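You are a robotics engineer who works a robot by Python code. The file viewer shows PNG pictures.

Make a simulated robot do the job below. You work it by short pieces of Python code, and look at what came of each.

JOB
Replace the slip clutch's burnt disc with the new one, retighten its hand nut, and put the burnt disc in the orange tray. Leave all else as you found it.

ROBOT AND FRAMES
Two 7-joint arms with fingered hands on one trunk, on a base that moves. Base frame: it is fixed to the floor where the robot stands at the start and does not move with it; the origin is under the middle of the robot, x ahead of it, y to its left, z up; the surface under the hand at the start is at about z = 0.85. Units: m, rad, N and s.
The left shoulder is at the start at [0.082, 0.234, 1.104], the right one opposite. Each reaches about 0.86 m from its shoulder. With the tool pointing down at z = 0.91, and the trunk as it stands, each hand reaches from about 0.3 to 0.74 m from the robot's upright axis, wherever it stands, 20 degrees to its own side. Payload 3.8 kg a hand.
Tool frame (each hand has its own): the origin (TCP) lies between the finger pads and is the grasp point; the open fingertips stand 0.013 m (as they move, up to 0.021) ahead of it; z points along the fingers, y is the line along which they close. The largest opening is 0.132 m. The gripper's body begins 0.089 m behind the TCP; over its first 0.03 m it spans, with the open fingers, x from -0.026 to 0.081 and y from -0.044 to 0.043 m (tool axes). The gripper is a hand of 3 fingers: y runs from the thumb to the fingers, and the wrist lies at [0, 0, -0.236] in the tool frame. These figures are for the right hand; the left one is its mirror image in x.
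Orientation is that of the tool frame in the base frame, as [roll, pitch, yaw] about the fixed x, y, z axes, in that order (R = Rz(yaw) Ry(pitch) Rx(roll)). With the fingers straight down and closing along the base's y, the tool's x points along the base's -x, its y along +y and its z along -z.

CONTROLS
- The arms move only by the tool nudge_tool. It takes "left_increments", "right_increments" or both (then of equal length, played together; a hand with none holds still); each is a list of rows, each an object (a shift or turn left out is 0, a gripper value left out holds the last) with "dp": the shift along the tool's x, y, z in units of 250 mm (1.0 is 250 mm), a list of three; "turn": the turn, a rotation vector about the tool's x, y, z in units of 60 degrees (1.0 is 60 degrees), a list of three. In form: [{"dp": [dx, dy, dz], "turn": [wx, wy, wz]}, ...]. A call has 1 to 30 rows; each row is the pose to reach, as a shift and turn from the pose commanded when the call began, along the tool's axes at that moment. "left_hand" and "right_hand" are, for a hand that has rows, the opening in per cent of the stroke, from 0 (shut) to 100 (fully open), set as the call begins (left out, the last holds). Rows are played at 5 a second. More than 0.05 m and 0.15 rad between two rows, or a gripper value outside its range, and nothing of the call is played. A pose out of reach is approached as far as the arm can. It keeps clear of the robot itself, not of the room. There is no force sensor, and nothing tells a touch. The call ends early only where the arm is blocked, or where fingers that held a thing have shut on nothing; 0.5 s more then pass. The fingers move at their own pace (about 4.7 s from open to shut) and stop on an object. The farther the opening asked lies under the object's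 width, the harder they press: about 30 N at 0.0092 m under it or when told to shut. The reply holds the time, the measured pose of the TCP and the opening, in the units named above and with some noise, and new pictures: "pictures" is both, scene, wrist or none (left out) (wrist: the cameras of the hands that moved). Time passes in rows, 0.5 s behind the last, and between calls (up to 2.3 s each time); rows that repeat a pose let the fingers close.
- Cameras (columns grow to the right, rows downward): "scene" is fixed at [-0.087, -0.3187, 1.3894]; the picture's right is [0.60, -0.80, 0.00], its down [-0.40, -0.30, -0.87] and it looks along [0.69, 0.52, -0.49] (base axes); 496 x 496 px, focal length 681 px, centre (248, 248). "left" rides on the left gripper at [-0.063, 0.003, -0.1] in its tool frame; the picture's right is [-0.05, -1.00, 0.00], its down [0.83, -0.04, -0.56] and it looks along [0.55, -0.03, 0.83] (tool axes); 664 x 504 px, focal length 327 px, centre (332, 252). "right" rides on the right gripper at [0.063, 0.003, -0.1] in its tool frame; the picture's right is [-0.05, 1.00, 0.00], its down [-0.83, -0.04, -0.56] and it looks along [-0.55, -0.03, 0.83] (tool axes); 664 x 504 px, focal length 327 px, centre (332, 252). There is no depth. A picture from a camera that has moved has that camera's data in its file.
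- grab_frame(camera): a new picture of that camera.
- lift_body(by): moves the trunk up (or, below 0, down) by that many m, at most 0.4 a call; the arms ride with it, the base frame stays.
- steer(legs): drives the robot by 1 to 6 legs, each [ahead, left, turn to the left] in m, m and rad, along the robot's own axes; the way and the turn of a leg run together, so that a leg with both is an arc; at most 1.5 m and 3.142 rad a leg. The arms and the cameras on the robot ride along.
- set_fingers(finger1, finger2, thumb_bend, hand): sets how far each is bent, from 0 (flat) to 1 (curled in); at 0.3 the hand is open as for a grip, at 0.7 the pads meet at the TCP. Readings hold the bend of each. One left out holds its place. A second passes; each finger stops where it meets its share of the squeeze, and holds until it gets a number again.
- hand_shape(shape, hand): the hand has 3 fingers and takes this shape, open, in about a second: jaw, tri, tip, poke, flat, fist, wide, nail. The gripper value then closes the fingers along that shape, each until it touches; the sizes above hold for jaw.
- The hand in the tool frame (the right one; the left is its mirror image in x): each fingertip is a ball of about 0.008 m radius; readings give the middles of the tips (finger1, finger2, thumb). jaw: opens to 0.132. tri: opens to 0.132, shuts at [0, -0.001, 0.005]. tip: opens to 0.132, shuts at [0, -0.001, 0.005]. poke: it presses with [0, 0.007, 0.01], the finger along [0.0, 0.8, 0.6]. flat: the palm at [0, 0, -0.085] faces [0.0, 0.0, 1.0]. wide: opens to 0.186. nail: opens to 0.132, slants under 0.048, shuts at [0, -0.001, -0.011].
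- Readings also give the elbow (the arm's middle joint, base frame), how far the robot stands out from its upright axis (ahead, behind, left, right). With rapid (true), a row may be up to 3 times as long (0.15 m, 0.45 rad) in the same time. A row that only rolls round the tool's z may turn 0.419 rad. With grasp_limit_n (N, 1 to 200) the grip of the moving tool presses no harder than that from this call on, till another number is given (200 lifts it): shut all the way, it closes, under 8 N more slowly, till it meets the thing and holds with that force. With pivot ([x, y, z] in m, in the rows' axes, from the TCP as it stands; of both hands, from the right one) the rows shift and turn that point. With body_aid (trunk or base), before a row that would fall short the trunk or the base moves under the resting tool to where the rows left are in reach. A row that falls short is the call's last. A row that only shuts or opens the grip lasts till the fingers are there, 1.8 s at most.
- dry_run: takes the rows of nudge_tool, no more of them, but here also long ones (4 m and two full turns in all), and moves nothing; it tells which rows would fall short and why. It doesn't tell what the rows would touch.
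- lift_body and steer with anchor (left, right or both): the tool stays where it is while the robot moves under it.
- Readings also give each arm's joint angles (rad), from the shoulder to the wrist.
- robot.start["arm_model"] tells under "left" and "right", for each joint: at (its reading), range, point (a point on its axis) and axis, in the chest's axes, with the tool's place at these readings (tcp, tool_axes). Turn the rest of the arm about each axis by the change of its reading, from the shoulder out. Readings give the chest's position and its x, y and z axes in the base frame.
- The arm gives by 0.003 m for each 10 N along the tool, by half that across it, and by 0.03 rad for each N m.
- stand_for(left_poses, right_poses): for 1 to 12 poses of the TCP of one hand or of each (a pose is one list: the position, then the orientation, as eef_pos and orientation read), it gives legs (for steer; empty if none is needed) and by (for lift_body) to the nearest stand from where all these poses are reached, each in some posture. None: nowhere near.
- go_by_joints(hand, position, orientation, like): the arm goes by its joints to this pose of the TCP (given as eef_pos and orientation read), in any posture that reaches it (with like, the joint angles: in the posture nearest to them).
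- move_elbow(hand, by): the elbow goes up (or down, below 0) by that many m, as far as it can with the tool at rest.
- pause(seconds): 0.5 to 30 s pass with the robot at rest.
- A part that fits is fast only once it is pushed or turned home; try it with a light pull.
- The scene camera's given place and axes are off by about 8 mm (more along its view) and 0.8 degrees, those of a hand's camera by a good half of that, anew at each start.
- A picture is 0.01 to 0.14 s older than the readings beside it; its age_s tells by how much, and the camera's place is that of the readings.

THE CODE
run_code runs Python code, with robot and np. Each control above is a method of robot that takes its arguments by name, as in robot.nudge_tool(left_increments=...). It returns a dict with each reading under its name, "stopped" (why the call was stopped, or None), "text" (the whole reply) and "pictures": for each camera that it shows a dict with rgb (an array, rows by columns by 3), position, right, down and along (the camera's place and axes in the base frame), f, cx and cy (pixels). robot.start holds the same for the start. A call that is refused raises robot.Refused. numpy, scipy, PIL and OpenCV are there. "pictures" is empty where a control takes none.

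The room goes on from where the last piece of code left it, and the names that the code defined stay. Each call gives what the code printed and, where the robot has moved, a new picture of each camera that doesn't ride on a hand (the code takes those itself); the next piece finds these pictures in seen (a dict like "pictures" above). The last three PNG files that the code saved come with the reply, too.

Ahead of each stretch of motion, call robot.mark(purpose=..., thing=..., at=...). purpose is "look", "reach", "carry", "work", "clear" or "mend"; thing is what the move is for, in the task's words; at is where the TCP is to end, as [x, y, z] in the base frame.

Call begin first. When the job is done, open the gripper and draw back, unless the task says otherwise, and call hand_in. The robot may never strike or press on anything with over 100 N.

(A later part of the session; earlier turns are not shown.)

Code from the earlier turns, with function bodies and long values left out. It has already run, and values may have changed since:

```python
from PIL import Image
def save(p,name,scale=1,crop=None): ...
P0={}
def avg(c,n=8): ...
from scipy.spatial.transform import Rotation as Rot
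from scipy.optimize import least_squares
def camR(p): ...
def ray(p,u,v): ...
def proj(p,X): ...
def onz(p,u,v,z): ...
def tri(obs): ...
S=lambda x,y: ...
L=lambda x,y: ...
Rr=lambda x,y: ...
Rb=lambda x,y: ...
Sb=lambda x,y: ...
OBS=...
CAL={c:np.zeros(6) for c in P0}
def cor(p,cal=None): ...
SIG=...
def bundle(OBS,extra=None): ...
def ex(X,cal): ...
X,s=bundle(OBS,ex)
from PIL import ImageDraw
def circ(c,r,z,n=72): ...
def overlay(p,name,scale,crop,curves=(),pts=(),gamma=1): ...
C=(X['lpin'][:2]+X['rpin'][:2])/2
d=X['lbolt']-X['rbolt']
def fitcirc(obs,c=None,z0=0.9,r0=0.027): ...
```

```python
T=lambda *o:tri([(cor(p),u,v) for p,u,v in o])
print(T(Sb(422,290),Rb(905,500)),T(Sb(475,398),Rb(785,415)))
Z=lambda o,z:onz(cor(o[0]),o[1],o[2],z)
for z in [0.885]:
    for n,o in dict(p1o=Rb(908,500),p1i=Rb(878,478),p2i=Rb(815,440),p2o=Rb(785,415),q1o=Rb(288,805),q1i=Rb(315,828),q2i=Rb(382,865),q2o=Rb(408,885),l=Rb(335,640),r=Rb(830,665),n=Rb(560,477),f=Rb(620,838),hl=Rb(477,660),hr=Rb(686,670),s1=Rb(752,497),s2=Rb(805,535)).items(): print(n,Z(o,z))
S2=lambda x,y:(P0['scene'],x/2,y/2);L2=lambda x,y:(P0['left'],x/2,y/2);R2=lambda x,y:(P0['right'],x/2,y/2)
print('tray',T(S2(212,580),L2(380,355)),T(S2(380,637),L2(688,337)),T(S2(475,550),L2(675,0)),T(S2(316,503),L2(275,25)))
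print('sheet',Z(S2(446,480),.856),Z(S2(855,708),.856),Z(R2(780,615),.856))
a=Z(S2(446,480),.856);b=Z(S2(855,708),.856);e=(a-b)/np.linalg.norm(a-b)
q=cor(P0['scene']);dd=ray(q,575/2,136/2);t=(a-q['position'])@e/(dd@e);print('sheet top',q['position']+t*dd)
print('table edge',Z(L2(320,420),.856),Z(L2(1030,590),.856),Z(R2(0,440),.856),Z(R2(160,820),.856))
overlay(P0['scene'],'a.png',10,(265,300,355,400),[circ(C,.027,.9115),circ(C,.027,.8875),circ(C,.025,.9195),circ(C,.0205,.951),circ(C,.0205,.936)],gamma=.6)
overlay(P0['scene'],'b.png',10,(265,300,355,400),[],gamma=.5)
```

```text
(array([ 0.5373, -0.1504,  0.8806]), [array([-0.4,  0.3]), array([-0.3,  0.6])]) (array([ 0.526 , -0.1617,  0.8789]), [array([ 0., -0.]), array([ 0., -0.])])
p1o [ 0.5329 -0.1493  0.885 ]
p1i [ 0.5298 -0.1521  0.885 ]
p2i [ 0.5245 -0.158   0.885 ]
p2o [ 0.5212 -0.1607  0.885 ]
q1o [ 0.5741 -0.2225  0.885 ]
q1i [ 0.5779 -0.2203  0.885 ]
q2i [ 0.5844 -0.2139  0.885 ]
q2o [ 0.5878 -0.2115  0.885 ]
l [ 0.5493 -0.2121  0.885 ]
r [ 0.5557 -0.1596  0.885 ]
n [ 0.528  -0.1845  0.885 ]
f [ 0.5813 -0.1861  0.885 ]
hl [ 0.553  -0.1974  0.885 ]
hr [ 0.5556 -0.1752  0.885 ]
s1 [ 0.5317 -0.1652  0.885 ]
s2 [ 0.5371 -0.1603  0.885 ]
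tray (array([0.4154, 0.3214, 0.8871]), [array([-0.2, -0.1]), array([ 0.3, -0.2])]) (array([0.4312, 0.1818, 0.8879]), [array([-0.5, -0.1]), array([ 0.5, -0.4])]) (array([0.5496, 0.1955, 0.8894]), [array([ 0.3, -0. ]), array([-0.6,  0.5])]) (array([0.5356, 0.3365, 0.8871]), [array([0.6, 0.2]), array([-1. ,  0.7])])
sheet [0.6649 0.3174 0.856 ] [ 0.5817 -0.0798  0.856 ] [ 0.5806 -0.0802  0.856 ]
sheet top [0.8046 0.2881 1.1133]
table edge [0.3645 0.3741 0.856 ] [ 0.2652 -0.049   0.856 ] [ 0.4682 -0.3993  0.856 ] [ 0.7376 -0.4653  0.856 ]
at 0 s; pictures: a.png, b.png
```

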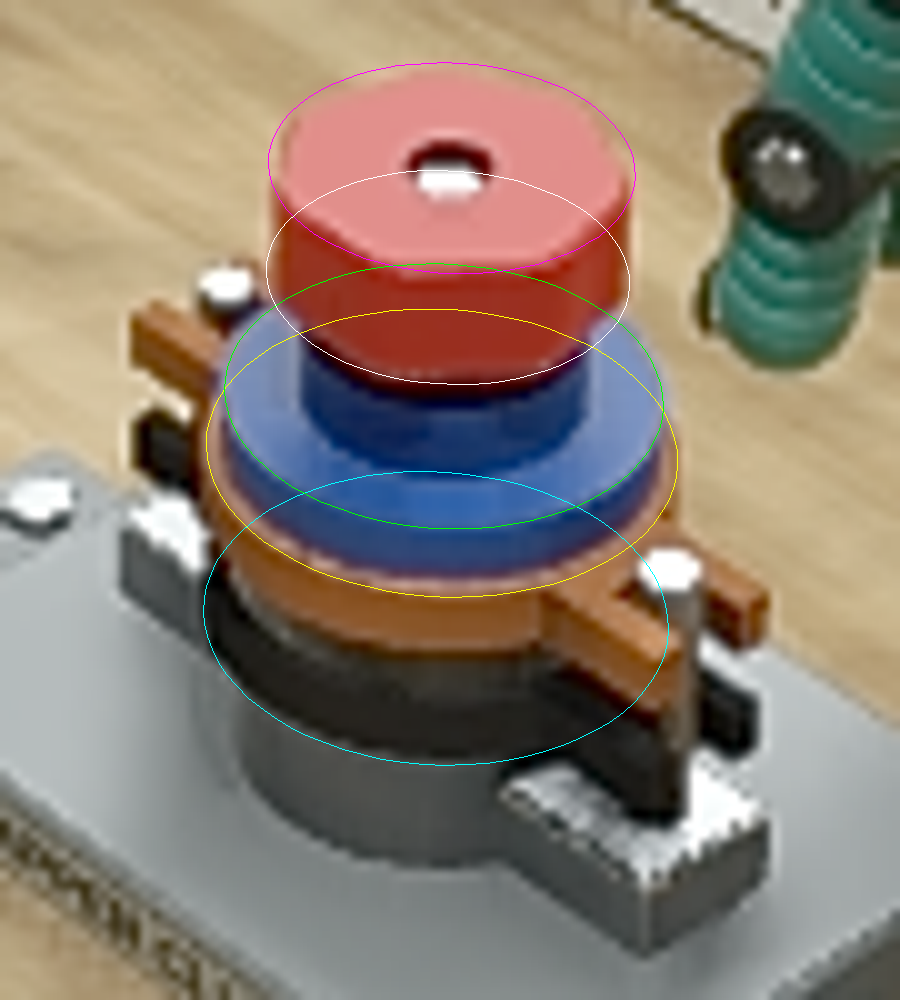

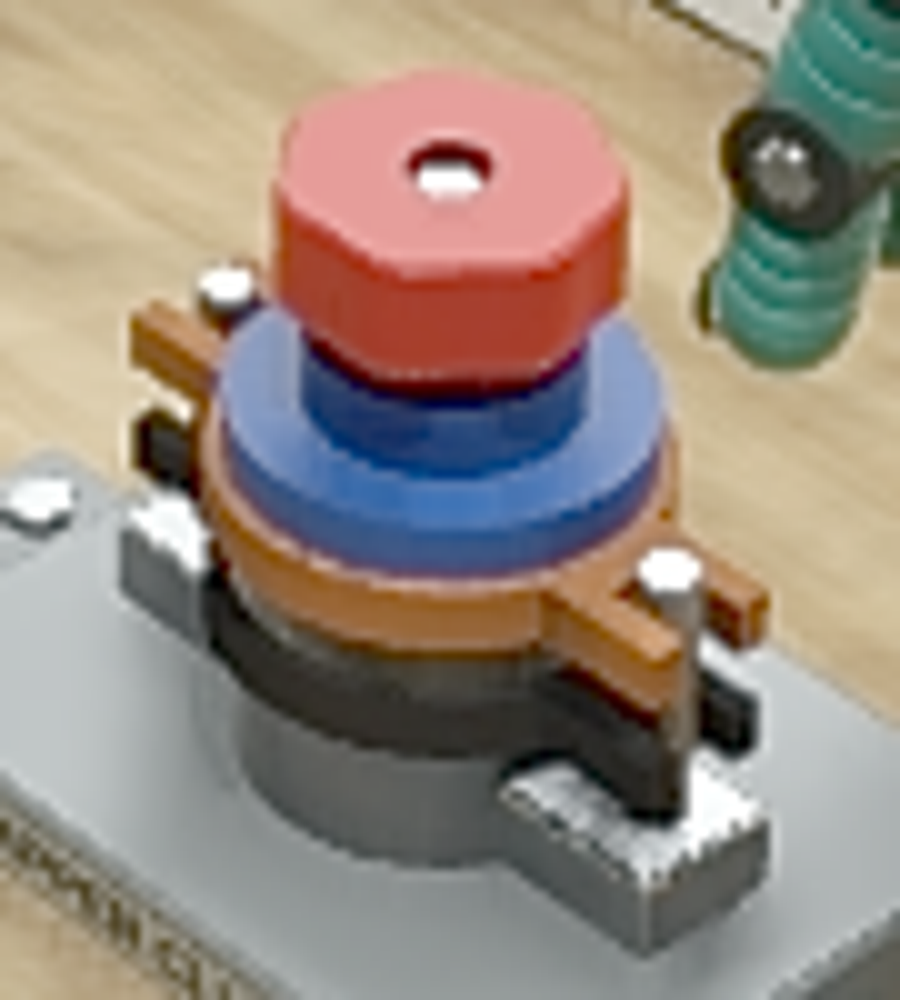

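```python
R0=np.diag([-1.,1,-1])
def RZ(psi): return Rot.from_euler('z',psi,degrees=True).as_matrix()@R0
st=robot.start;LAST=st
CMD={h:np.r_[st[h+'_eef_pos'],0.] for h in ['left','right']}
def torows(h,poses):
    c=CMD[h];R=RZ(c[3])
    return [dict(dp=[float(v) for v in R.T@(q[:3]-c[:3])/0.25],turn=[0.,0.,float(-(q[3]-c[3])/60)]) for q in poses]
def segtimes(W,v,w):
    D=np.diff(W,axis=0);v=np.broadcast_to(v,len(D))
    return np.maximum(np.maximum(np.linalg.norm(D[:,:3],axis=1)/v,np.abs(D[:,3])/w),1e-3)
def plan(h,wps,v=0.12,w=38,start=None):
    W=np.vstack([CMD[h] if start is None else start]+[np.array(x,float) for x in wps]);t=np.r_[0,np.cumsum(segtimes(W,v,w))]
    n=max(1,int(np.ceil(t[-1]/0.2-1e-6)));tt=np.arange(-1,n+3)*t[-1]/n
    Q=np.array([np.interp(tt,t,W[:,k]) for k in range(4)]).T
    Q=(Q[:-2]+2*Q[1:-1]+Q[2:])/4
    return Q
def args(left,right):
    n=max(len(q) for q in (left,right) if q is not None);a={};full={}
    for h,q in (('left',left),('right',right)):
        if q is not None:
            q=np.vstack([q]+[q[-1]]*(n-len(q)));full[h]=q;a[h+'_increments']=torows(h,q)
    return a,full
def meas(r,h):
    R=Rot.from_euler('xyz',r[h+'_orientation']).as_matrix();psi=np.degrees(np.arctan2(R[1,1],R[0,1]))-90
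    psi+=360*np.round((CMD[h][3]-psi)/360)
    return np.r_[r[h+'_eef_pos'],psi],R
def report(r,hs=('left','right')):
    print('t',r['clock'],'stopped',r['stopped'])
    for h in hs:
        m,R=meas(r,h)
        print(h,m,'err mm/deg',np.round((m-CMD[h])*[1000,1000,1000,1],1),'tilt',np.round(R[:2,2],3),'w',r[h+'_width'],'\n   tips',np.round(np.array(r[h+'_fingertips'])*1000,1).tolist(),'q',r[h+'_joint angles'])
def play(left=None,right=None,lw=None,rw=None,**kw):
    global LAST
    a,full=args(left,right)
    if lw is not None:a['left_hand']=float(lw/0.132*100)
    if rw is not None:a['right_hand']=float(rw/0.132*100)
    r=robot.nudge_tool(**a,**kw);LAST=r
    for h in full: CMD[h]=full[h][-1].copy()
    report(r,list(full))
    if r['stopped']: print(r['text'])
    return r
def dry(left=None,right=None):
    print(robot.dry_run(**args(left,right)[0])['text'])
def shot(c,n=4):
    ps=[robot.grab_frame(camera=c)['pictures'][c] for i in range(n)]
    p=dict(ps[0]);p['cam']=c
    for k in ['rgb','position','right','down','along']: p[k]=np.mean([np.array(q[k],float) for q in ps],axis=0)
    return p
C=np.array([0.4481,0.0118]);PSI=77.4
Lp=plan('left',[[0.455,0.07,1.02,-105],[C[0],C[1],0.99,-154.4]])
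Rp=plan('right',[[0.41,-0.18,0.99,PSI]])
print(len(Lp),len(Rp));dry(Lp,Rp)
dry(np.array([[0.455,0.07,1.02,-105],[*C,0.99,-154.4],[*C,0.953,-154.4],[*C,0.953,-50],[*C,0.953,50],[*C,0.953,150],[*C,0.953,170],[*C,0.953,190],[*C,0.953,205]]),Rp[-1:])
print([robot.grab_frame(camera='left')['pictures']['left']['position'] for i in range(3)])
print(proj(cor(P0['scene']),[[.375,.125,.856],[.55,.115,.856],[.40,-.14,.856]]))
```

```text
23 13
every row is in reach
left fingertips at the last pose, as now bent (base frame): [[0.47, -0.06, 0.986], [0.492, -0.05, 0.986], [0.416, 0.079, 0.987]]
right fingertips at the last pose, as now bent (base frame): [[0.335, -0.176, 0.986], [0.34, -0.152, 0.986], [0.483, -0.197, 0.987]]
every row is in reach
left fingertips at the last pose, as now bent (base frame): [[0.469, -0.06, 0.949], [0.491, -0.05, 0.949], [0.417, 0.08, 0.95]]
right fingertips at the last pose, as now bent (base frame): [[0.335, -0.176, 0.986], [0.34, -0.152, 0.986], [0.483, -0.197, 0.987]]
[array([0.5313, 0.199 , 1.1786]), array([0.5313, 0.199 , 1.1786]), array([0.5313, 0.199 , 1.1786])]
[[195.5318 378.1617]
 [284.8165 313.5434]
 [407.6118 465.4012]]
at 0 s; pictures: scene
```

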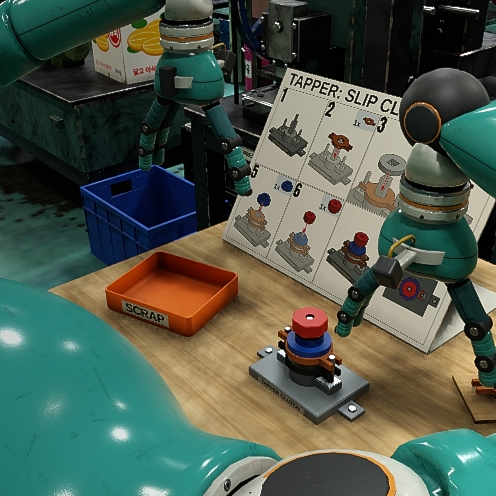

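```python
robot.mark(purpose='reach',thing='hand nut',at=[C[0],C[1],0.99])
r=play(Lp,Rp,lw=0.062,rw=0.056)
P1={c:shot(c) for c in ['scene','left','right']};R1=r
print(r['chest position'])
for c in P1: overlay(P1[c],c+'.png',2,(0,0,P1[c]['rgb'].shape[1],P1[c]['rgb'].shape[0]),[],X.values())
```

```text
t 5.1 stopped None
left [   0.4488    0.0126    0.9911 -154.3313] err mm/deg [0.7 0.8 1.1 0.1] tilt [-0.001  0.004] w 0.0617 
   tips [[-11.7, 38.9, 5.0], [11.9, 39.2, 5.5], [0.0, -39.3, 3.6]] q [2.084, 0.752, -1.136, 1.731, -1.358, 1.756, -2.793]
right [ 0.4098 -0.1792  0.9907 77.6702] err mm/deg [-0.2  0.8  0.7  0.3] tilt [-0.     0.005] w 0.0561 
   tips [[12.0, 35.5, 5.3], [-12.1, 35.4, 4.9], [0.5, -37.3, 3.4]] q [1.838, 1.26, -0.911, 2.119, 1.869, -1.803, -1.587]
[0.035, -0.0001, 1.0951]
at 5 s; pictures: scene, scene.png, left.png, right.png
```

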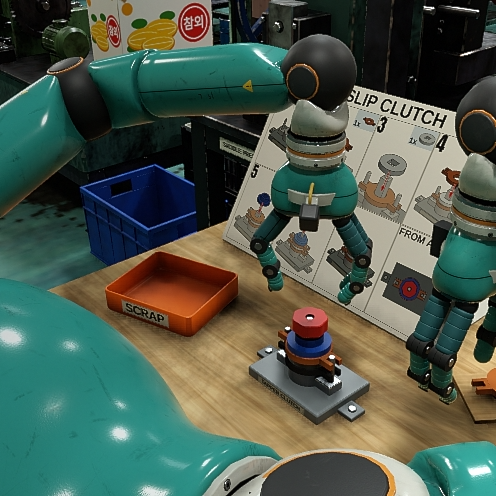

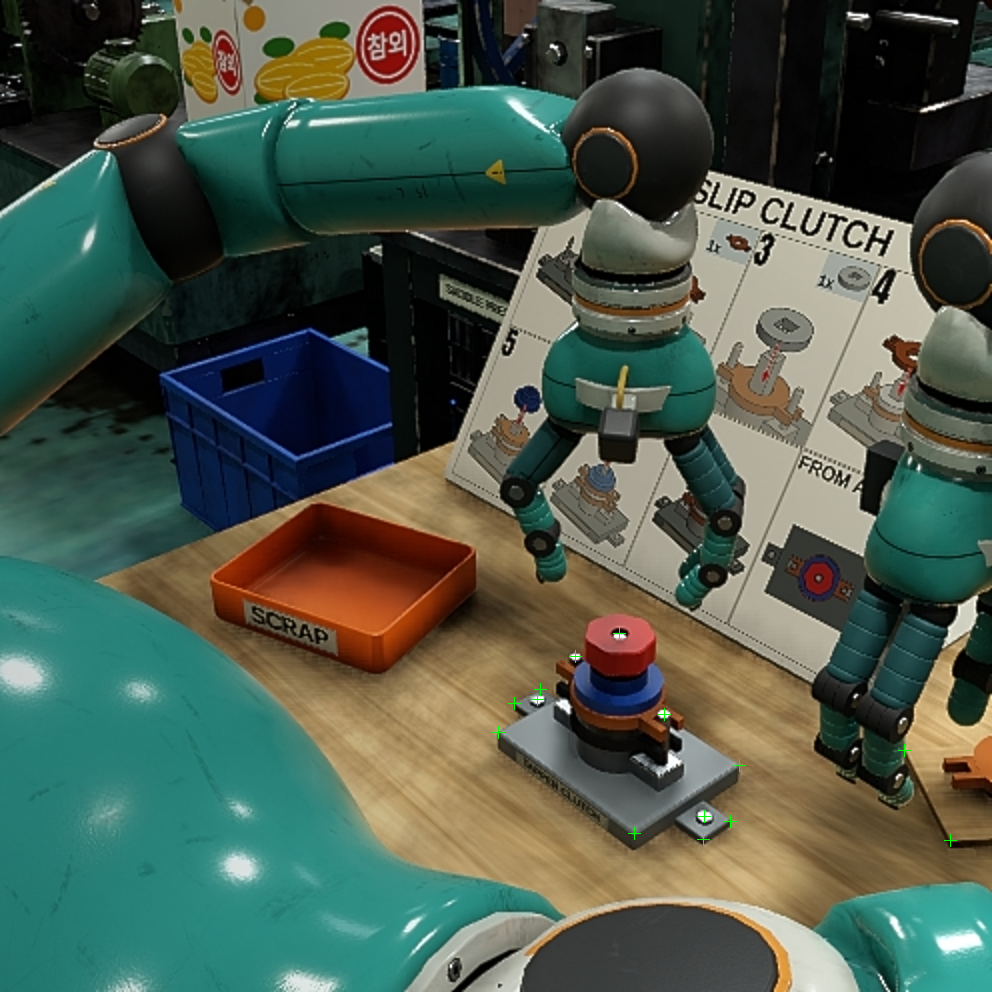

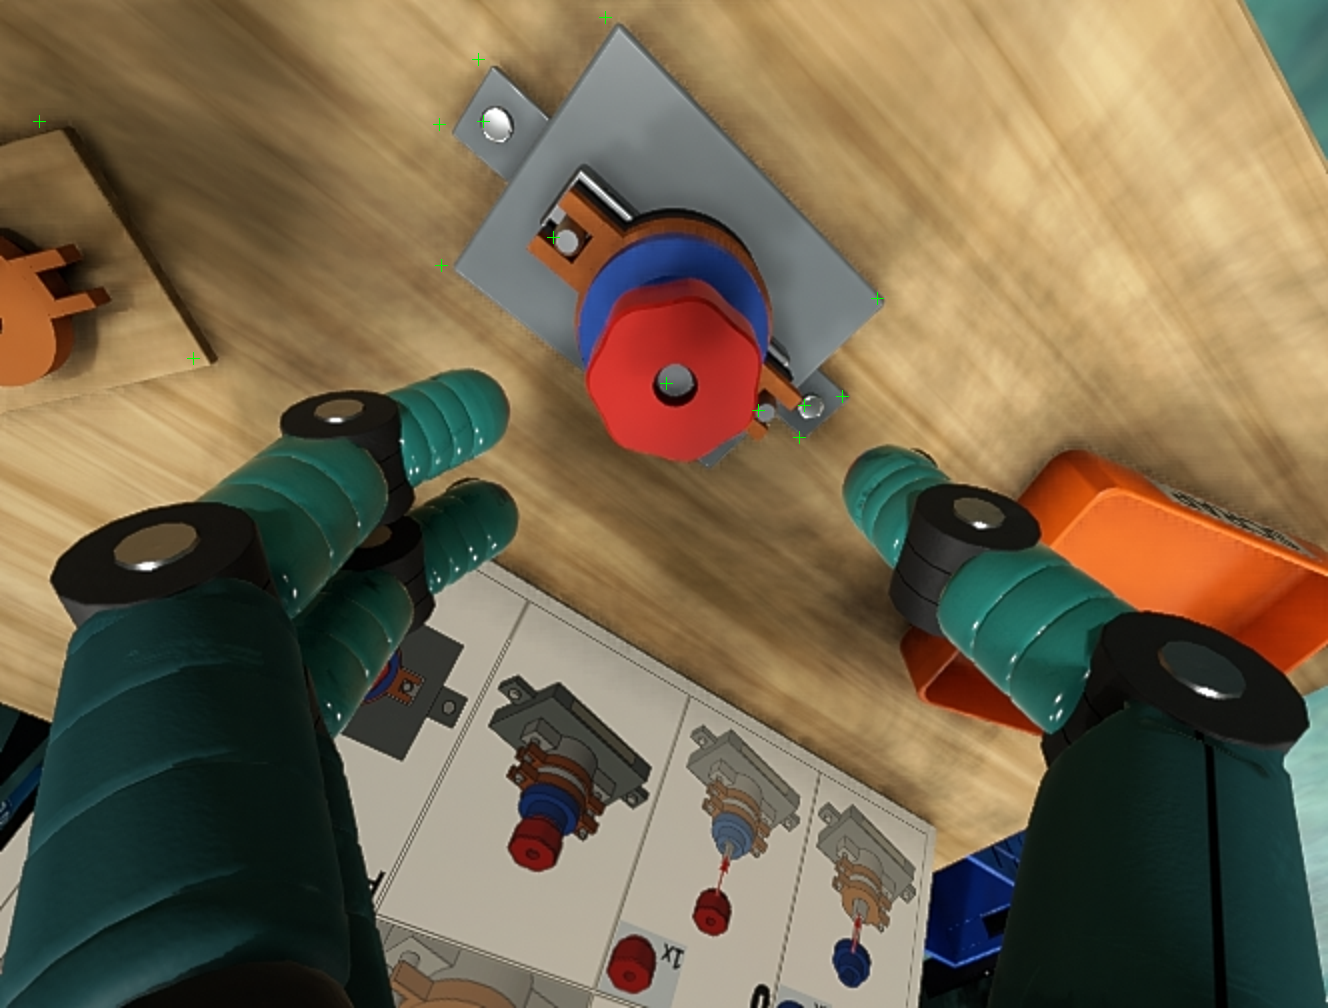

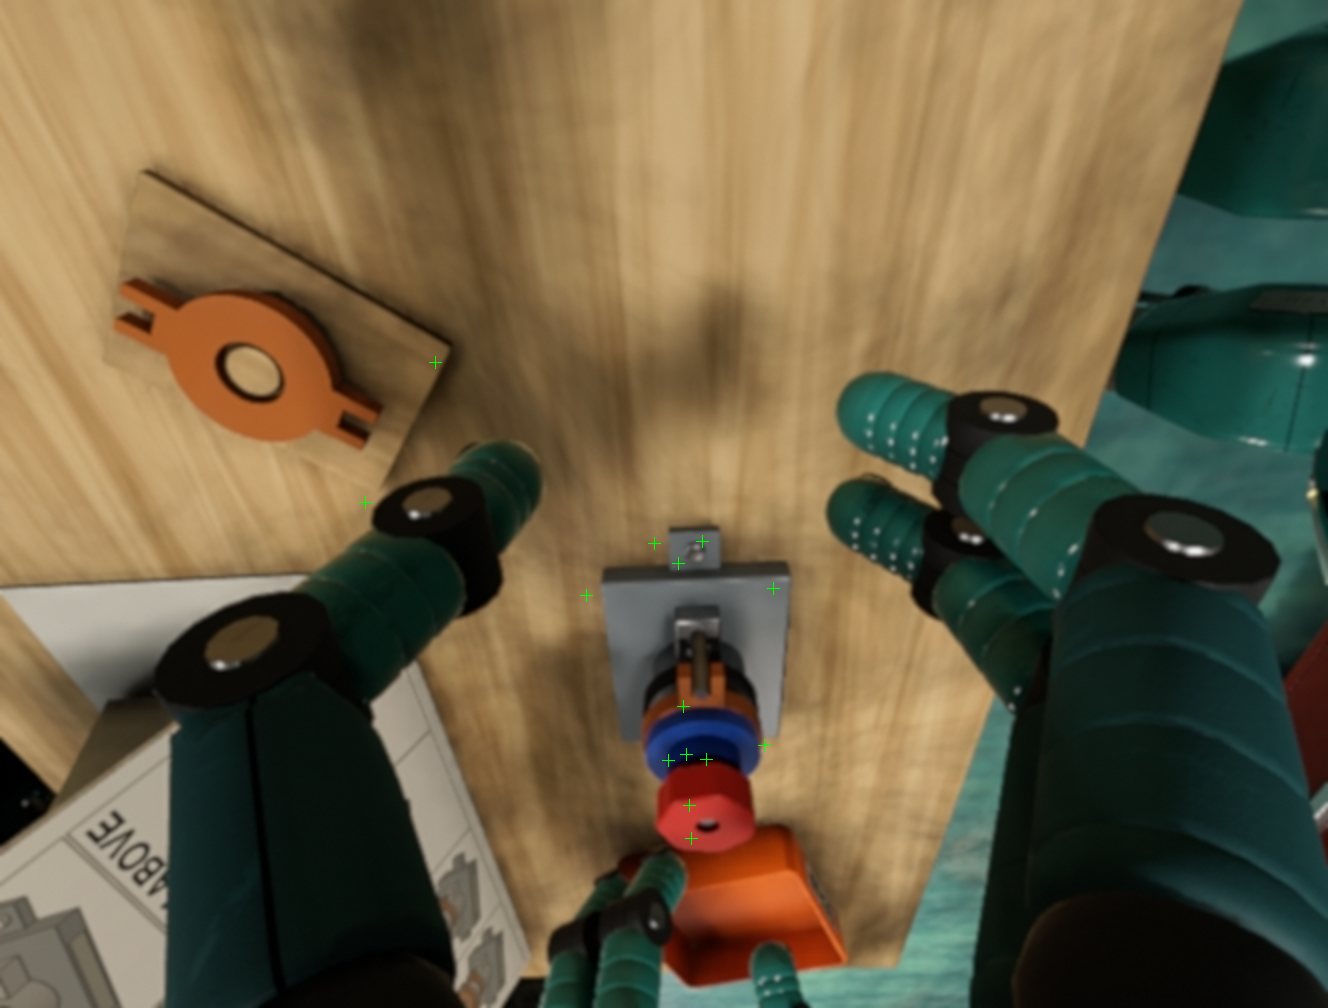

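```python
save(P1['left'],'a.png',5,(210,0,460,290))
save(P1['right'],'b.png',6,(280,250,420,440))
save(P1['right'],'c.png',6,(40,75,280,275))
```

```text
at 5 s; pictures: a.png, b.png, c.png
```

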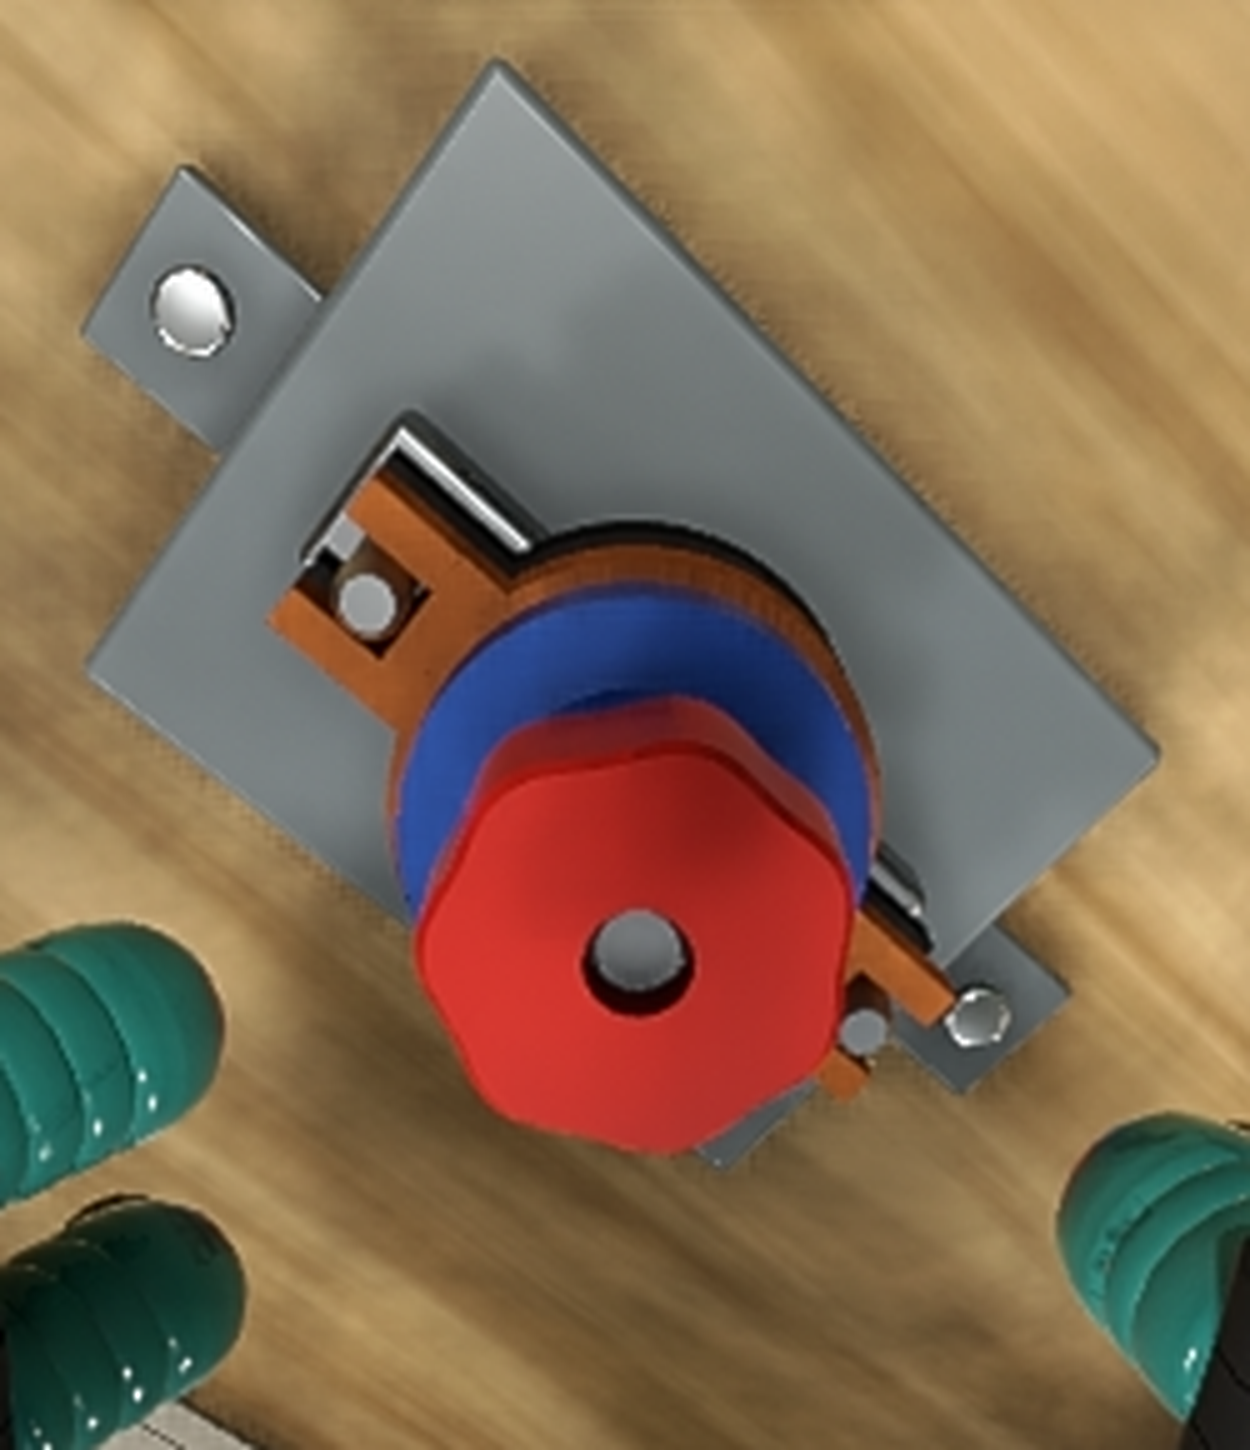

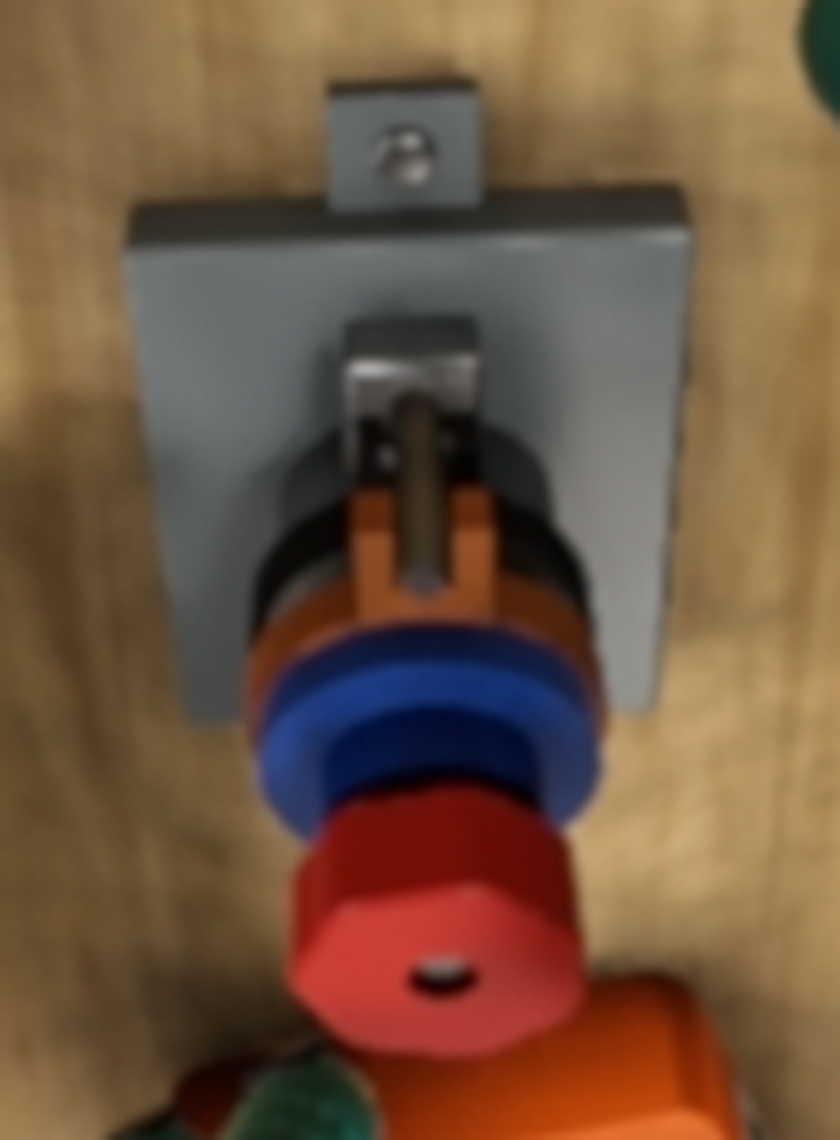

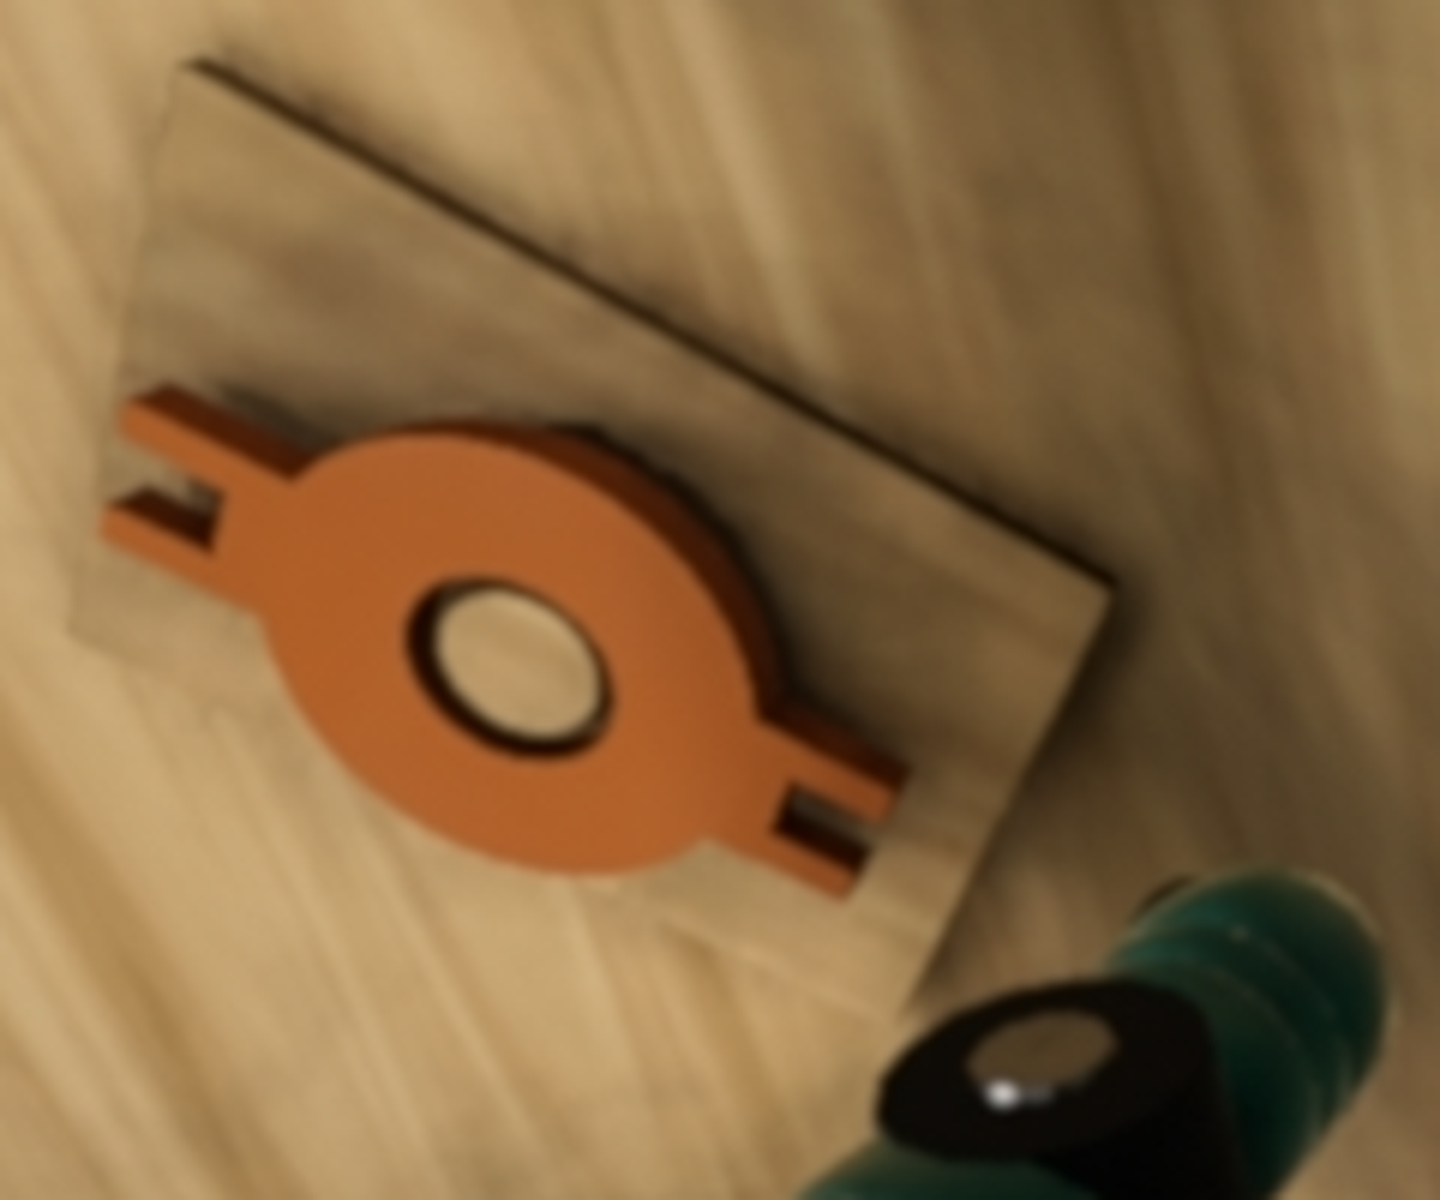

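```python
La=lambda x,y:(P1['left'],210+x/5,y/5);Ra=lambda x,y:(P1['right'],280+x/6,250+y/6);Rc=lambda x,y:(P1['right'],40+x/6,75+y/6)
Lf=lambda x,y:(P1['left'],x/2,y/2)
def add(**k):
    for n,o in k.items(): OBS.setdefault(n,[]).extend(o)
add(nut=[La(639,962),Ra(443,977)],rpin=[La(367,605),Ra(425,580)],lpin=[La(864,1031)],rbolt=[La(192,312),Ra(407,160)],lbolt=[La(978,1018)],
 nr=[La(497,68),Ra(692,233)],nl=[La(1160,760),Ra(657,712)],fr=[La(85,672),Ra(124,252)],fl=[La(722,1172),Ra(187,725)],
 rtn=[La(183,168),Ra(480,92)],rtf=[La(80,333),Ra(327,98)],ltn=[La(1072,994)],ltf=[La(962,1096)],
 bn=[Rc(1113,593),Lf(64,128)],bl=[Rc(895,1025),Lf(211,363)],br=[Rb(72,612),Rc(182,68)],bf=[Rb(565,925),Rc(68,632)],
 nc=[Rb(581,665),Rc(510,668)],p1o=[Rb(908,500),Rc(845,903),Sb(422,290)],p2o=[Rb(785,415),Rc(897,795),Sb(475,398)],q1o=[Rb(288,805),Rc(122,403)],q2o=[Rb(408,885),Rc(98,538)],
 s1=[Rb(752,497),Rc(792,780)],s2=[Rb(805,535),Rc(770,832)])
def tipsw(r,h):
    R=Rot.from_euler('xyz',r[h+'_orientation']).as_matrix();return np.array(r[h+'_eef_pos'])+np.array(r[h+'_fingertips'])@R.T
Rf=lambda x,y:(P1['right'],x/2,y/2)
tl=tipsw(R1,'left');tr=tipsw(R1,'right')
TIPS=[(La(120,1028),tl[0]),(La(154,1292),tl[1]),(La(1165,1220),tl[2]),(Rf(878,413),tr[0]),(Rf(863,515),tr[1]),(Rf(501,483),tr[2])]
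def bundle(OBS,extra=None):
    names=list(OBS);X0=np.array([T(*OBS[n])[0] for n in names]);cams=['scene','left','right']
    pics={id(o[0]):o[0] for n in names for o in OBS[n]};ids=list(pics)
    idx={i:[(j,u,v) for j,n in enumerate(names) for p,u,v in OBS[n] if id(p)==i] for i in ids}
    idx={i:np.array(a) for i,a in idx.items()};m=len(ids)
    def f(x):
        cal={c:x[6*i:6*i+6] for i,c in enumerate(cams)};e=x[18:18+6*m].reshape(-1,6);XX=x[18+6*m:].reshape(-1,3)
        r=[cal[c]/SIG[c]/1.5 for c in cams]
        for k,i in enumerate(ids):
            p=pics[i];q=cor(p,{p['cam']:cal[p['cam']]+e[k]})
            r.append(e[k]/np.r_[[.0003]*3,[.0015]*3]*(20 if p['cam']=='scene' else 1))
            r.append((proj(q,XX[idx[i][:,0].astype(int)])-idx[i][:,1:]).ravel()/0.5)
        for (p,u,v),W in TIPS: r.append((proj(cor(p,cal),W)[0]-[u,v])/1.8)
        if extra: r.append(extra(dict(zip(names,XX)),cal))
        return np.concatenate(r)
    s=least_squares(f,np.r_[CAL['scene'],CAL['left'],CAL['right'],np.zeros(6*m),X0.ravel()],x_scale=0.003,loss='soft_l1',f_scale=2)
    for i,c in enumerate(cams): CAL[c]=s.x[6*i:6*i+6]
    print(CAL,s.cost);print(s.x[18:18+6*m].reshape(-1,6)*1000)
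    cov=np.linalg.inv(s.jac.T@s.jac);print('sd nut',np.sqrt(np.diag(cov))[18+6*m:21+6*m])
    return dict(zip(names,s.x[18+6*m:].reshape(-1,3))),s
X,s=bundle(OBS,ex)
for n in X: print(n,X[n],np.array(T(*OBS[n])[1]).tolist())
for (p,u,v),W in TIPS: print(proj(cor(p),W)[0]-[u,v])
```

```text
{'scene': array([-0.0037,  0.0027, -0.027 ,  0.0115, -0.0106,  0.0141]), 'left': array([-0.0017, -0.0029, -0.0011,  0.003 , -0.0079,  0.0024]), 'right': array([-0.0068, -0.0008, -0.0069, -0.0056, -0.0007,  0.0048])} 41.04102557077302
[[-0.      0.     -0.      0.0004 -0.0004  0.0005]
 [-0.0438  0.111   0.0473 -0.5603 -0.0392  0.6548]
 [ 0.3523  0.0225  0.1578  0.1546  2.4444 -0.5465]
 [-0.2102  0.0035  0.0029  0.2898 -1.1008 -0.592 ]
 [ 0.041  -0.0972 -0.1837 -0.1049 -0.6883  0.9757]]
sd nut [0.0004 0.0004 0.0008]
nut [0.4478 0.0106 0.9481] [[-0.2, 0.1], [-0.6, 0.2], [-0.6, 0.3], [-0.9, 0.2], [0.2, 0.4]]
lpin [0.4565 0.0468 0.9113] [[-0.1, -0.0], [-0.3, 0.2], [-0.5, 0.2]]
rpin [ 0.44   -0.026   0.9112] [[0.2, 0.5], [1.3, -0.5], [-0.8, 0.2], [-0.3, 0.3]]
lbolt [0.4645 0.0809 0.8587] [[-0.2, -0.0], [-0.2, 0.3], [-0.6, 0.2]]
rbolt [ 0.4318 -0.0603  0.8589] [[0.3, 0.2], [1.8, -0.7], [-1.1, -0.0], [-0.3, -0.2]]
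nl [0.4184 0.0779 0.8637] [[-0.2, -0.2], [-0.3, 0.3], [1.8, -0.5], [-1.0, -0.8], [-0.7, -0.2]]
nr [ 0.3921 -0.0375  0.8635] [[-0.3, 0.0], [-0.1, 0.2], [1.3, -0.4], [-1.4, -0.0], [-0.4, -0.4]]
fr [ 0.4779 -0.0575  0.8634] [[-0.1, -0.1], [0.0, 0.1], [0.5, -0.5], [-0.5, 0.1], [-0.4, -0.2]]
rtn [ 0.4185 -0.0671  0.8554] [[0.2, 0.6], [1.9, -0.1], [-1.4, -0.5], [-0.3, 0.0]]
rtf [ 0.4408 -0.0725  0.8554] [[0.4, 0.1], [1.5, 0.3], [-0.3, -0.5], [0.0, -0.6]]
ltn [0.4554 0.093  0.8554] [[0.0, -0.0], [-0.2, 0.0], [1.0, -0.8], [-1.0, 0.3]]
ltf [0.4781 0.0882 0.8553] [[0.1, -0.0], [-0.4, 0.4], [-0.3, 0.1]]
bn [ 0.4969 -0.1801  0.8568] [[0.2, 0.1], [1.3, -0.4], [-0.1, -0.5], [-1.5, -0.3]]
bl [ 0.5566 -0.1291  0.8568] [[-0.0, 0.3], [1.4, 0.3], [-0.7, -0.3], [-1.0, -0.9]]
fl [0.5049 0.0581 0.8634] [[0.1, -0.3], [-0.2, 0.1]]
br [ 0.567  -0.2618  0.8576] [[0.2, 0.4], [0.5, -0.4]]
bf [ 0.6265 -0.2114  0.8574] [[0.0, 0.0], [0.0, -0.0]]
nc [ 0.5618 -0.1962  0.8756] [[0.1, 0.2], [0.2, -0.2]]
p1o [ 0.5401 -0.157   0.8755] [[0.2, 0.5], [0.5, -0.6], [-0.0, -0.1]]
p2o [ 0.5263 -0.1688  0.8756] [[0.4, -0.5], [0.0, -0.5], [0.2, -0.5]]
q1o [ 0.5837 -0.2346  0.8753] [[0.2, 0.7], [0.8, -0.7]]
q2o [ 0.5965 -0.2227  0.8763] [[0.1, 0.3], [0.3, -0.3]]
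s1 [ 0.538  -0.1739  0.8752] [[0.0, 0.0], [0.0, -0.0]]
s2 [ 0.5438 -0.1686  0.8757] [[0.1, 0.4], [0.3, -0.3]]
[ 0.3981 -0.9384]
[ 0.4338 -0.0302]
[ 3.0757 -0.7273]
[-1.749  -1.7523]
[-1.4431  1.0071]
[-2.888   2.0014]
at 5 s; pictures: none, as the robot has not moved
```

```python
def cor(p,cal=None):
    k=(cal or CAL)[p['cam']];R=camR(p)
    U,_,Vt=np.linalg.svd(R);R=U@Vt
    q=dict(p);q['position']=p['position']+R@k[:3];R2=R@Rot.from_rotvec(k[3:6]).as_matrix()
    q['right'],q['down'],q['along']=R2.T;q['f']=p['f']*(1+k[6]);q['k1']=k[7];return q
def proj(p,X):
    X=np.atleast_2d(X);c=(X-p['position'])@camR(p);n=c[:,:2]/c[:,2:]
    n=n*(1+p.get('k1',0)*(n**2).sum(1,keepdims=True))
    return n*p['f']+[p['cx'],p['cy']]
def ray(p,u,v):
    m=np.array([(u-p['cx'])/p['f'],(v-p['cy'])/p['f']]);n=m.copy()
    for i in range(6): n=m/(1+p.get('k1',0)*(n@n))
    d=camR(p)@np.r_[n,1];return d/np.linalg.norm(d)
for c in CAL: CAL[c]=np.r_[CAL[c][:6],0,0];SIG[c]=np.r_[SIG[c][:6],.015,.03]
def bundle(OBS,extra=None):
    names=list(OBS);X0=np.array([T(*OBS[n])[0] for n in names]);cams=['scene','left','right']
    pics={id(o[0]):o[0] for n in names for o in OBS[n]};ids=list(pics)
    idx={i:np.array([(j,u,v) for j,n in enumerate(names) for p,u,v in OBS[n] if id(p)==i]) for i in ids};m=len(ids)
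    def f(x):
        cal={c:x[8*i:8*i+8] for i,c in enumerate(cams)};e=x[24:24+6*m].reshape(-1,6);XX=x[24+6*m:].reshape(-1,3)
        r=[cal[c]/SIG[c]/1.5 for c in cams]
        for k,i in enumerate(ids):
            p=pics[i];q=cor(p,{p['cam']:cal[p['cam']]+np.r_[e[k],0,0]})
            r.append(e[k]/np.r_[[.0003]*3,[.0015]*3]*(20 if p['cam']=='scene' else 1))
            r.append((proj(q,XX[idx[i][:,0].astype(int)])-idx[i][:,1:]).ravel()/0.5)
        for (p,u,v),W in TIPS: r.append((proj(cor(p,cal),W)[0]-[u,v])/1.8)
        if extra: r.append(extra(dict(zip(names,XX)),cal))
        return np.concatenate(r)
    s=least_squares(f,np.r_[CAL['scene'],CAL['left'],CAL['right'],np.zeros(6*m),X0.ravel()],x_scale=0.003,loss='soft_l1',f_scale=2)
    for i,c in enumerate(cams): CAL[c]=s.x[8*i:8*i+8]
    print(CAL,s.cost);print(s.x[24:24+6*m].reshape(-1,6)*1000)
    sd=np.sqrt(np.diag(np.linalg.inv(s.jac.T@s.jac)));print('sd',sd[:24].reshape(3,8),sd[24+6*m:27+6*m])
    return dict(zip(names,s.x[24+6*m:].reshape(-1,3))),s
X,s=bundle(OBS,ex)
for n in X: print(n,X[n],np.array(T(*OBS[n])[1]).tolist())
for (p,u,v),W in TIPS: print(proj(cor(p),W)[0]-[u,v])
```

```text
{'scene': array([-0.0036,  0.0042, -0.0177,  0.0137, -0.0112,  0.0132, -0.014 , -0.0149]), 'left': array([-0.0017, -0.003 , -0.0011,  0.0022, -0.0085,  0.002 , -0.001 , -0.0032]), 'right': array([-0.0066, -0.0004, -0.0036, -0.0029, -0.002 ,  0.0043, -0.0195,  0.0021])} 35.0050656562179
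[[-0.      0.     -0.      0.0005 -0.0004  0.0005]
 [-0.0811  0.0828  0.0773 -0.5203 -0.6255  0.5862]
 [ 0.228   0.1169  0.066  -0.6634  1.6834 -0.6651]
 [-0.2047  0.0184 -0.0378  0.257  -0.5949 -0.5498]
 [ 0.0725 -0.1268 -0.0464  0.6015 -0.5412  1.0997]]
sd [[0.0037 0.004  0.0116 0.0049 0.0044 0.003  0.0146 0.0264]
 [0.0005 0.0005 0.0016 0.0029 0.0026 0.0023 0.0078 0.0033]
 [0.0007 0.0006 0.0016 0.0026 0.0032 0.0025 0.0064 0.0044]] [0.0004 0.0004 0.0008]
nut [0.448  0.0106 0.948 ] [[-0.0, 0.1], [-0.8, 0.4], [0.2, 0.5], [-0.9, 0.2], [0.1, -0.1]]
lpin [0.4565 0.0469 0.9112] [[0.1, -0.0], [-0.4, 0.3], [-0.4, 0.2]]
rpin [ 0.44   -0.0261  0.9111] [[0.1, 0.4], [1.1, -0.2], [-0.6, 0.1], [-0.2, 0.1]]
lbolt [0.4646 0.0811 0.8585] [[-0.1, -0.1], [-0.3, 0.3], [-0.5, 0.1]]
rbolt [ 0.4318 -0.0604  0.8586] [[0.1, 0.2], [1.2, -0.1], [-0.7, -0.2], [-0.1, -0.3]]
nl [0.4184 0.078  0.8634] [[-0.1, -0.4], [-0.3, 0.5], [1.8, -0.2], [-0.6, -0.9], [-0.9, -0.7]]
nr [ 0.3919 -0.0376  0.8632] [[-0.3, -0.1], [-0.3, 0.4], [0.9, 0.1], [-1.2, -0.2], [-0.5, -0.4]]
fr [ 0.4781 -0.0576  0.8631] [[-0.2, -0.2], [-0.5, 0.3], [-0.2, 0.2], [-0.3, 0.2], [-0.0, -0.3]]
rtn [ 0.4184 -0.0673  0.8552] [[0.0, 0.6], [1.4, 0.4], [-1.1, -0.7], [-0.1, 0.0]]
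rtf [ 0.4408 -0.0726  0.8551] [[0.2, 0.0], [0.9, 0.9], [0.0, -0.6], [0.3, -0.6]]
ltn [0.4553 0.0932 0.8552] [[0.0, -0.1], [-0.3, 0.2], [0.4, -0.3], [-0.7, 0.1]]
ltf [0.4781 0.0884 0.8551] [[0.2, -0.1], [-0.5, 0.4], [-0.2, 0.0]]
bn [ 0.497  -0.181   0.8566] [[0.2, 0.0], [1.1, 0.1], [0.3, -0.7], [-1.0, -0.1]]
bl [ 0.5573 -0.1297  0.8565] [[-0.1, 0.3], [0.9, 0.7], [-0.2, -0.5], [-0.7, -0.6]]
fl [0.505  0.0581 0.8636] [[-0.0, 0.0], [0.0, -0.0]]
br [ 0.5656 -0.2623  0.86  ] [[0.2, 0.7], [0.9, -0.7]]
bf [ 0.6261 -0.2125  0.8586] [[0.0, 0.1], [0.2, -0.1]]
nc [ 0.5617 -0.1971  0.8763] [[0.1, 0.5], [0.5, -0.4]]
p1o [ 0.5407 -0.1577  0.8753] [[0.2, 0.9], [0.6, -0.9], [-0.2, -0.1]]
p2o [ 0.5267 -0.1696  0.8755] [[0.4, -0.2], [0.1, -0.8], [0.1, -0.5]]
q1o [ 0.5825 -0.2353  0.8771] [[0.2, 0.8], [1.1, -0.8]]
q2o [ 0.5955 -0.2235  0.8779] [[0.1, 0.4], [0.5, -0.4]]
s1 [ 0.5383 -0.1747  0.8753] [[0.1, 0.3], [0.2, -0.2]]
s2 [ 0.5442 -0.1693  0.8757] [[0.2, 0.6], [0.6, -0.5]]
[ 0.6355 -0.8548]
[ 0.6553 -0.0452]
[ 3.0697 -0.6291]
[-0.9447 -2.4522]
[-0.9136  0.8668]
[-3.5059  1.6122]
at 5 s; pictures: none, as the robot has not moved
```

```python
for c in CAL: SIG[c][6:]=[.002,.001]
TIPS[2]=(La(1176,1226),tl[2]);TIPS[5]=(Rf(497,486),tr[2])
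X,s=bundle(OBS,ex)
C=(X['lpin'][:2]+X['rpin'][:2])/2;d=X['lbolt']-X['rbolt'];print(C,np.degrees(np.arctan2(d[1],d[0])),X['nut'],X['lpin'],X['nc'])
print('blue top',fitcirc([S(378,355),S(733,355),S(560,465),S(440,437),S(680,435),L(575,660),L(880,420),L(670,780),L(690,480),Rr(950,430),La(398,830),La(872,830),Ra(430,658),Ra(258,765),Ra(602,755)],C))
print('orange top',fitcirc([S(362,390),S(745,395),S(540,515),S(440,487),S(600,513),L(535,640),L(820,390),Rr(880,398)],C))
print('orange bot',fitcirc([S(540,563),S(440,538),S(600,561),L(508,620),L(790,368),Rr(860,365),Rr(700,420),La(650,545)],C))
print('black bot',fitcirc([S(540,648),S(440,620),L(720,343),L(600,378),Rr(800,335),Rr(640,390),La(650,520)],C))
print('hub bot',fitcirc([S(540,735),S(440,708),S(392,640),L(620,343),L(540,372),Rr(700,318),Rr(580,355)],C))
print('blue neck bot',fitcirc([S(560,422),S(442,350),S(668,350),S(480,402),L(645,640),Ra(430,707),La(620,688)],C))
for o in [La(420,950),La(490,1110),La(660,1155),La(825,1065),La(845,890),La(700,758),La(500,790),La(610,768),La(775,825),La(842,975),La(452,1030),La(582,965),La(695,965)]:
    q=Z(o,X['nut'][2])[:2]-Z(La(639,962),X['nut'][2])[:2];a=np.degrees(np.arctan2(q[1],q[0]));print(np.linalg.norm(q).round(4),a.round(),((a-90+154.4+25.7)%51.43-25.7).round())
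print(Z(La(639,962),X['nut'][2]))
print('table',[ (lambda q,d:(q['position']+d*((X[n][:2]-q['position'][:2])@d[:2])/(d[:2]@d[:2]))[2])(cor(o[0]),ray(cor(o[0]),o[1],o[2])) for n,o in [('nr',S(618,1040)),('nr',Ra(683,183)),('fr',Ra(133,203)),('nr',Rr(343,60))]])
```

```text
{'scene': array([-0.0037,  0.0029, -0.0266,  0.0113, -0.0106,  0.0143, -0.0005, -0.    ]), 'left': array([-0.0019, -0.0031, -0.0006,  0.0032, -0.0077,  0.0023, -0.    , -0.0004]), 'right': array([-0.0066, -0.0009, -0.0055, -0.0048, -0.0012,  0.0048, -0.0045,  0.0005])} 37.13750910968534
[[-0.      0.     -0.      0.0004 -0.0004  0.0005]
 [-0.0254  0.0905  0.0391 -0.4717  0.0123  0.6212]
 [ 0.2993  0.0221  0.1278  0.1067  2.3301 -0.689 ]
 [-0.1502 -0.0133 -0.0071  0.3269 -0.8727 -0.437 ]
 [ 0.0081 -0.0858 -0.1521 -0.065  -0.9202  1.0162]]
sd [[0.0035 0.0038 0.0033 0.0044 0.0041 0.0028 0.003  0.0015]
 [0.0005 0.0005 0.0009 0.0026 0.0023 0.0023 0.0028 0.0014]
 [0.0006 0.0005 0.0011 0.0024 0.0027 0.0025 0.0036 0.0014]] [0.0004 0.0004 0.0008]
[0.4483 0.0104] 76.96892201724286 [0.4479 0.0106 0.9476] [0.4565 0.0468 0.9108] [ 0.5618 -0.1963  0.8751]
blue top (array([0.026 , 0.9151]), array([ 0. ,  0.2, -0. ,  0.2, -0.5,  0.1, -0.1,  0. , -0.7, -0.1, -0.3,  0.7,  0.6, -0.2,  0.1]))
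orange top (array([0.028 , 0.9077]), array([ 0.3,  0.3,  0.3, -0.1,  0.1,  0.1, -0.5, -0.5]))
orange bot (array([0.0282, 0.899 ]), array([-0. ,  0.1, -0.2, -0.3,  0. , -0.1,  0.4,  0. ]))
black bot (array([0.0277, 0.8833]), array([ 0.4, -0. ,  0.3,  0.3, -0.7, -1. ,  0.6]))
hub bot (array([0.0235, 0.8627]), array([-0.3,  0.4, -0. , -0. , -0.2, -0.1,  0.2]))
blue neck bot (array([0.0145, 0.9004]), array([-10.9,  11.8,  13.8,  -1.3,  -2.5,  -9.7,  -1.1]))
0.0206 -65.0 -1.0
0.0216 -15.0 -2.0
0.0211 34.0 -4.0
0.0212 88.0 -2.0
0.0201 139.0 -3.0
0.0199 -167.0 0.0
0.0206 -114.0 1.0
0.0185 -143.0 24.0
0.0179 166.0 24.0
0.0193 114.0 24.0
0.0193 -40.0 24.0
0.0054 -59.0 6.0
0.0053 115.0 25.0
[0.4478 0.0108 0.9476]
table [np.float64(0.8504440401376732), np.float64(0.8511804741072754), np.float64(0.8505717956339032), np.float64(0.8476213452962761)]
at 5 s; pictures: none, as the robot has not moved
```

```python
C=np.array([0.4481,0.0106]);PSI=77.0
def at(c,z,psi,off=(0,0)):
    o=RZ(psi)@np.r_[off,0];return np.array([c[0]-o[0],c[1]-o[1],z,psi])
def hold(h,n=1): return np.array([CMD[h]]*n)
OFFN=(0,0.0013)
g=at(C,0.9435,-156,OFFN)
robot.mark(purpose='reach',thing='hand nut',at=list(g[:3]))
r=play(plan('left',[g],v=0.07))
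Pa=shot('left');Ra_=r
r=play(hold('left'),lw=0)
P2={c:shot(c) for c in ['scene','left','right']};R2_=r
overlay(Pa,'a.png',3,(150,100,550,400),[circ(C,.0053,.9476)],X.values())
overlay(P2['left'],'b.png',3,(150,100,550,400),[circ(C,.0053,.9476)],X.values())
overlay(P2['right'],'c.png',5,(250,270,450,504),[],X.values())
```

```text
t 6.8 stopped None
left [   0.448     0.0122    0.9429 -155.6494] err mm/deg [ 0.4  0.4 -0.6  0.4] tilt [0.003 0.001] w 0.0617 
   tips [[-11.7, 38.9, 5.0], [11.9, 39.2, 5.5], [0.0, -39.3, 3.6]] q [2.004, 0.747, -1.173, 1.789, -1.438, 1.689, -2.793]
t 8.7 stopped None
left [   0.448     0.0124    0.9425 -155.5921] err mm/deg [ 0.4  0.6 -1.   0.4] tilt [ 0.002 -0.002] w 0.0337 
   tips [[-12.0, 23.8, 5.1], [12.2, 24.7, 4.9], [-0.4, -24.8, 3.2]] q [2.002, 0.749, -1.173, 1.791, -1.44, 1.688, -2.791]
at 9 s; pictures: scene, a.png, b.png, c.png
```

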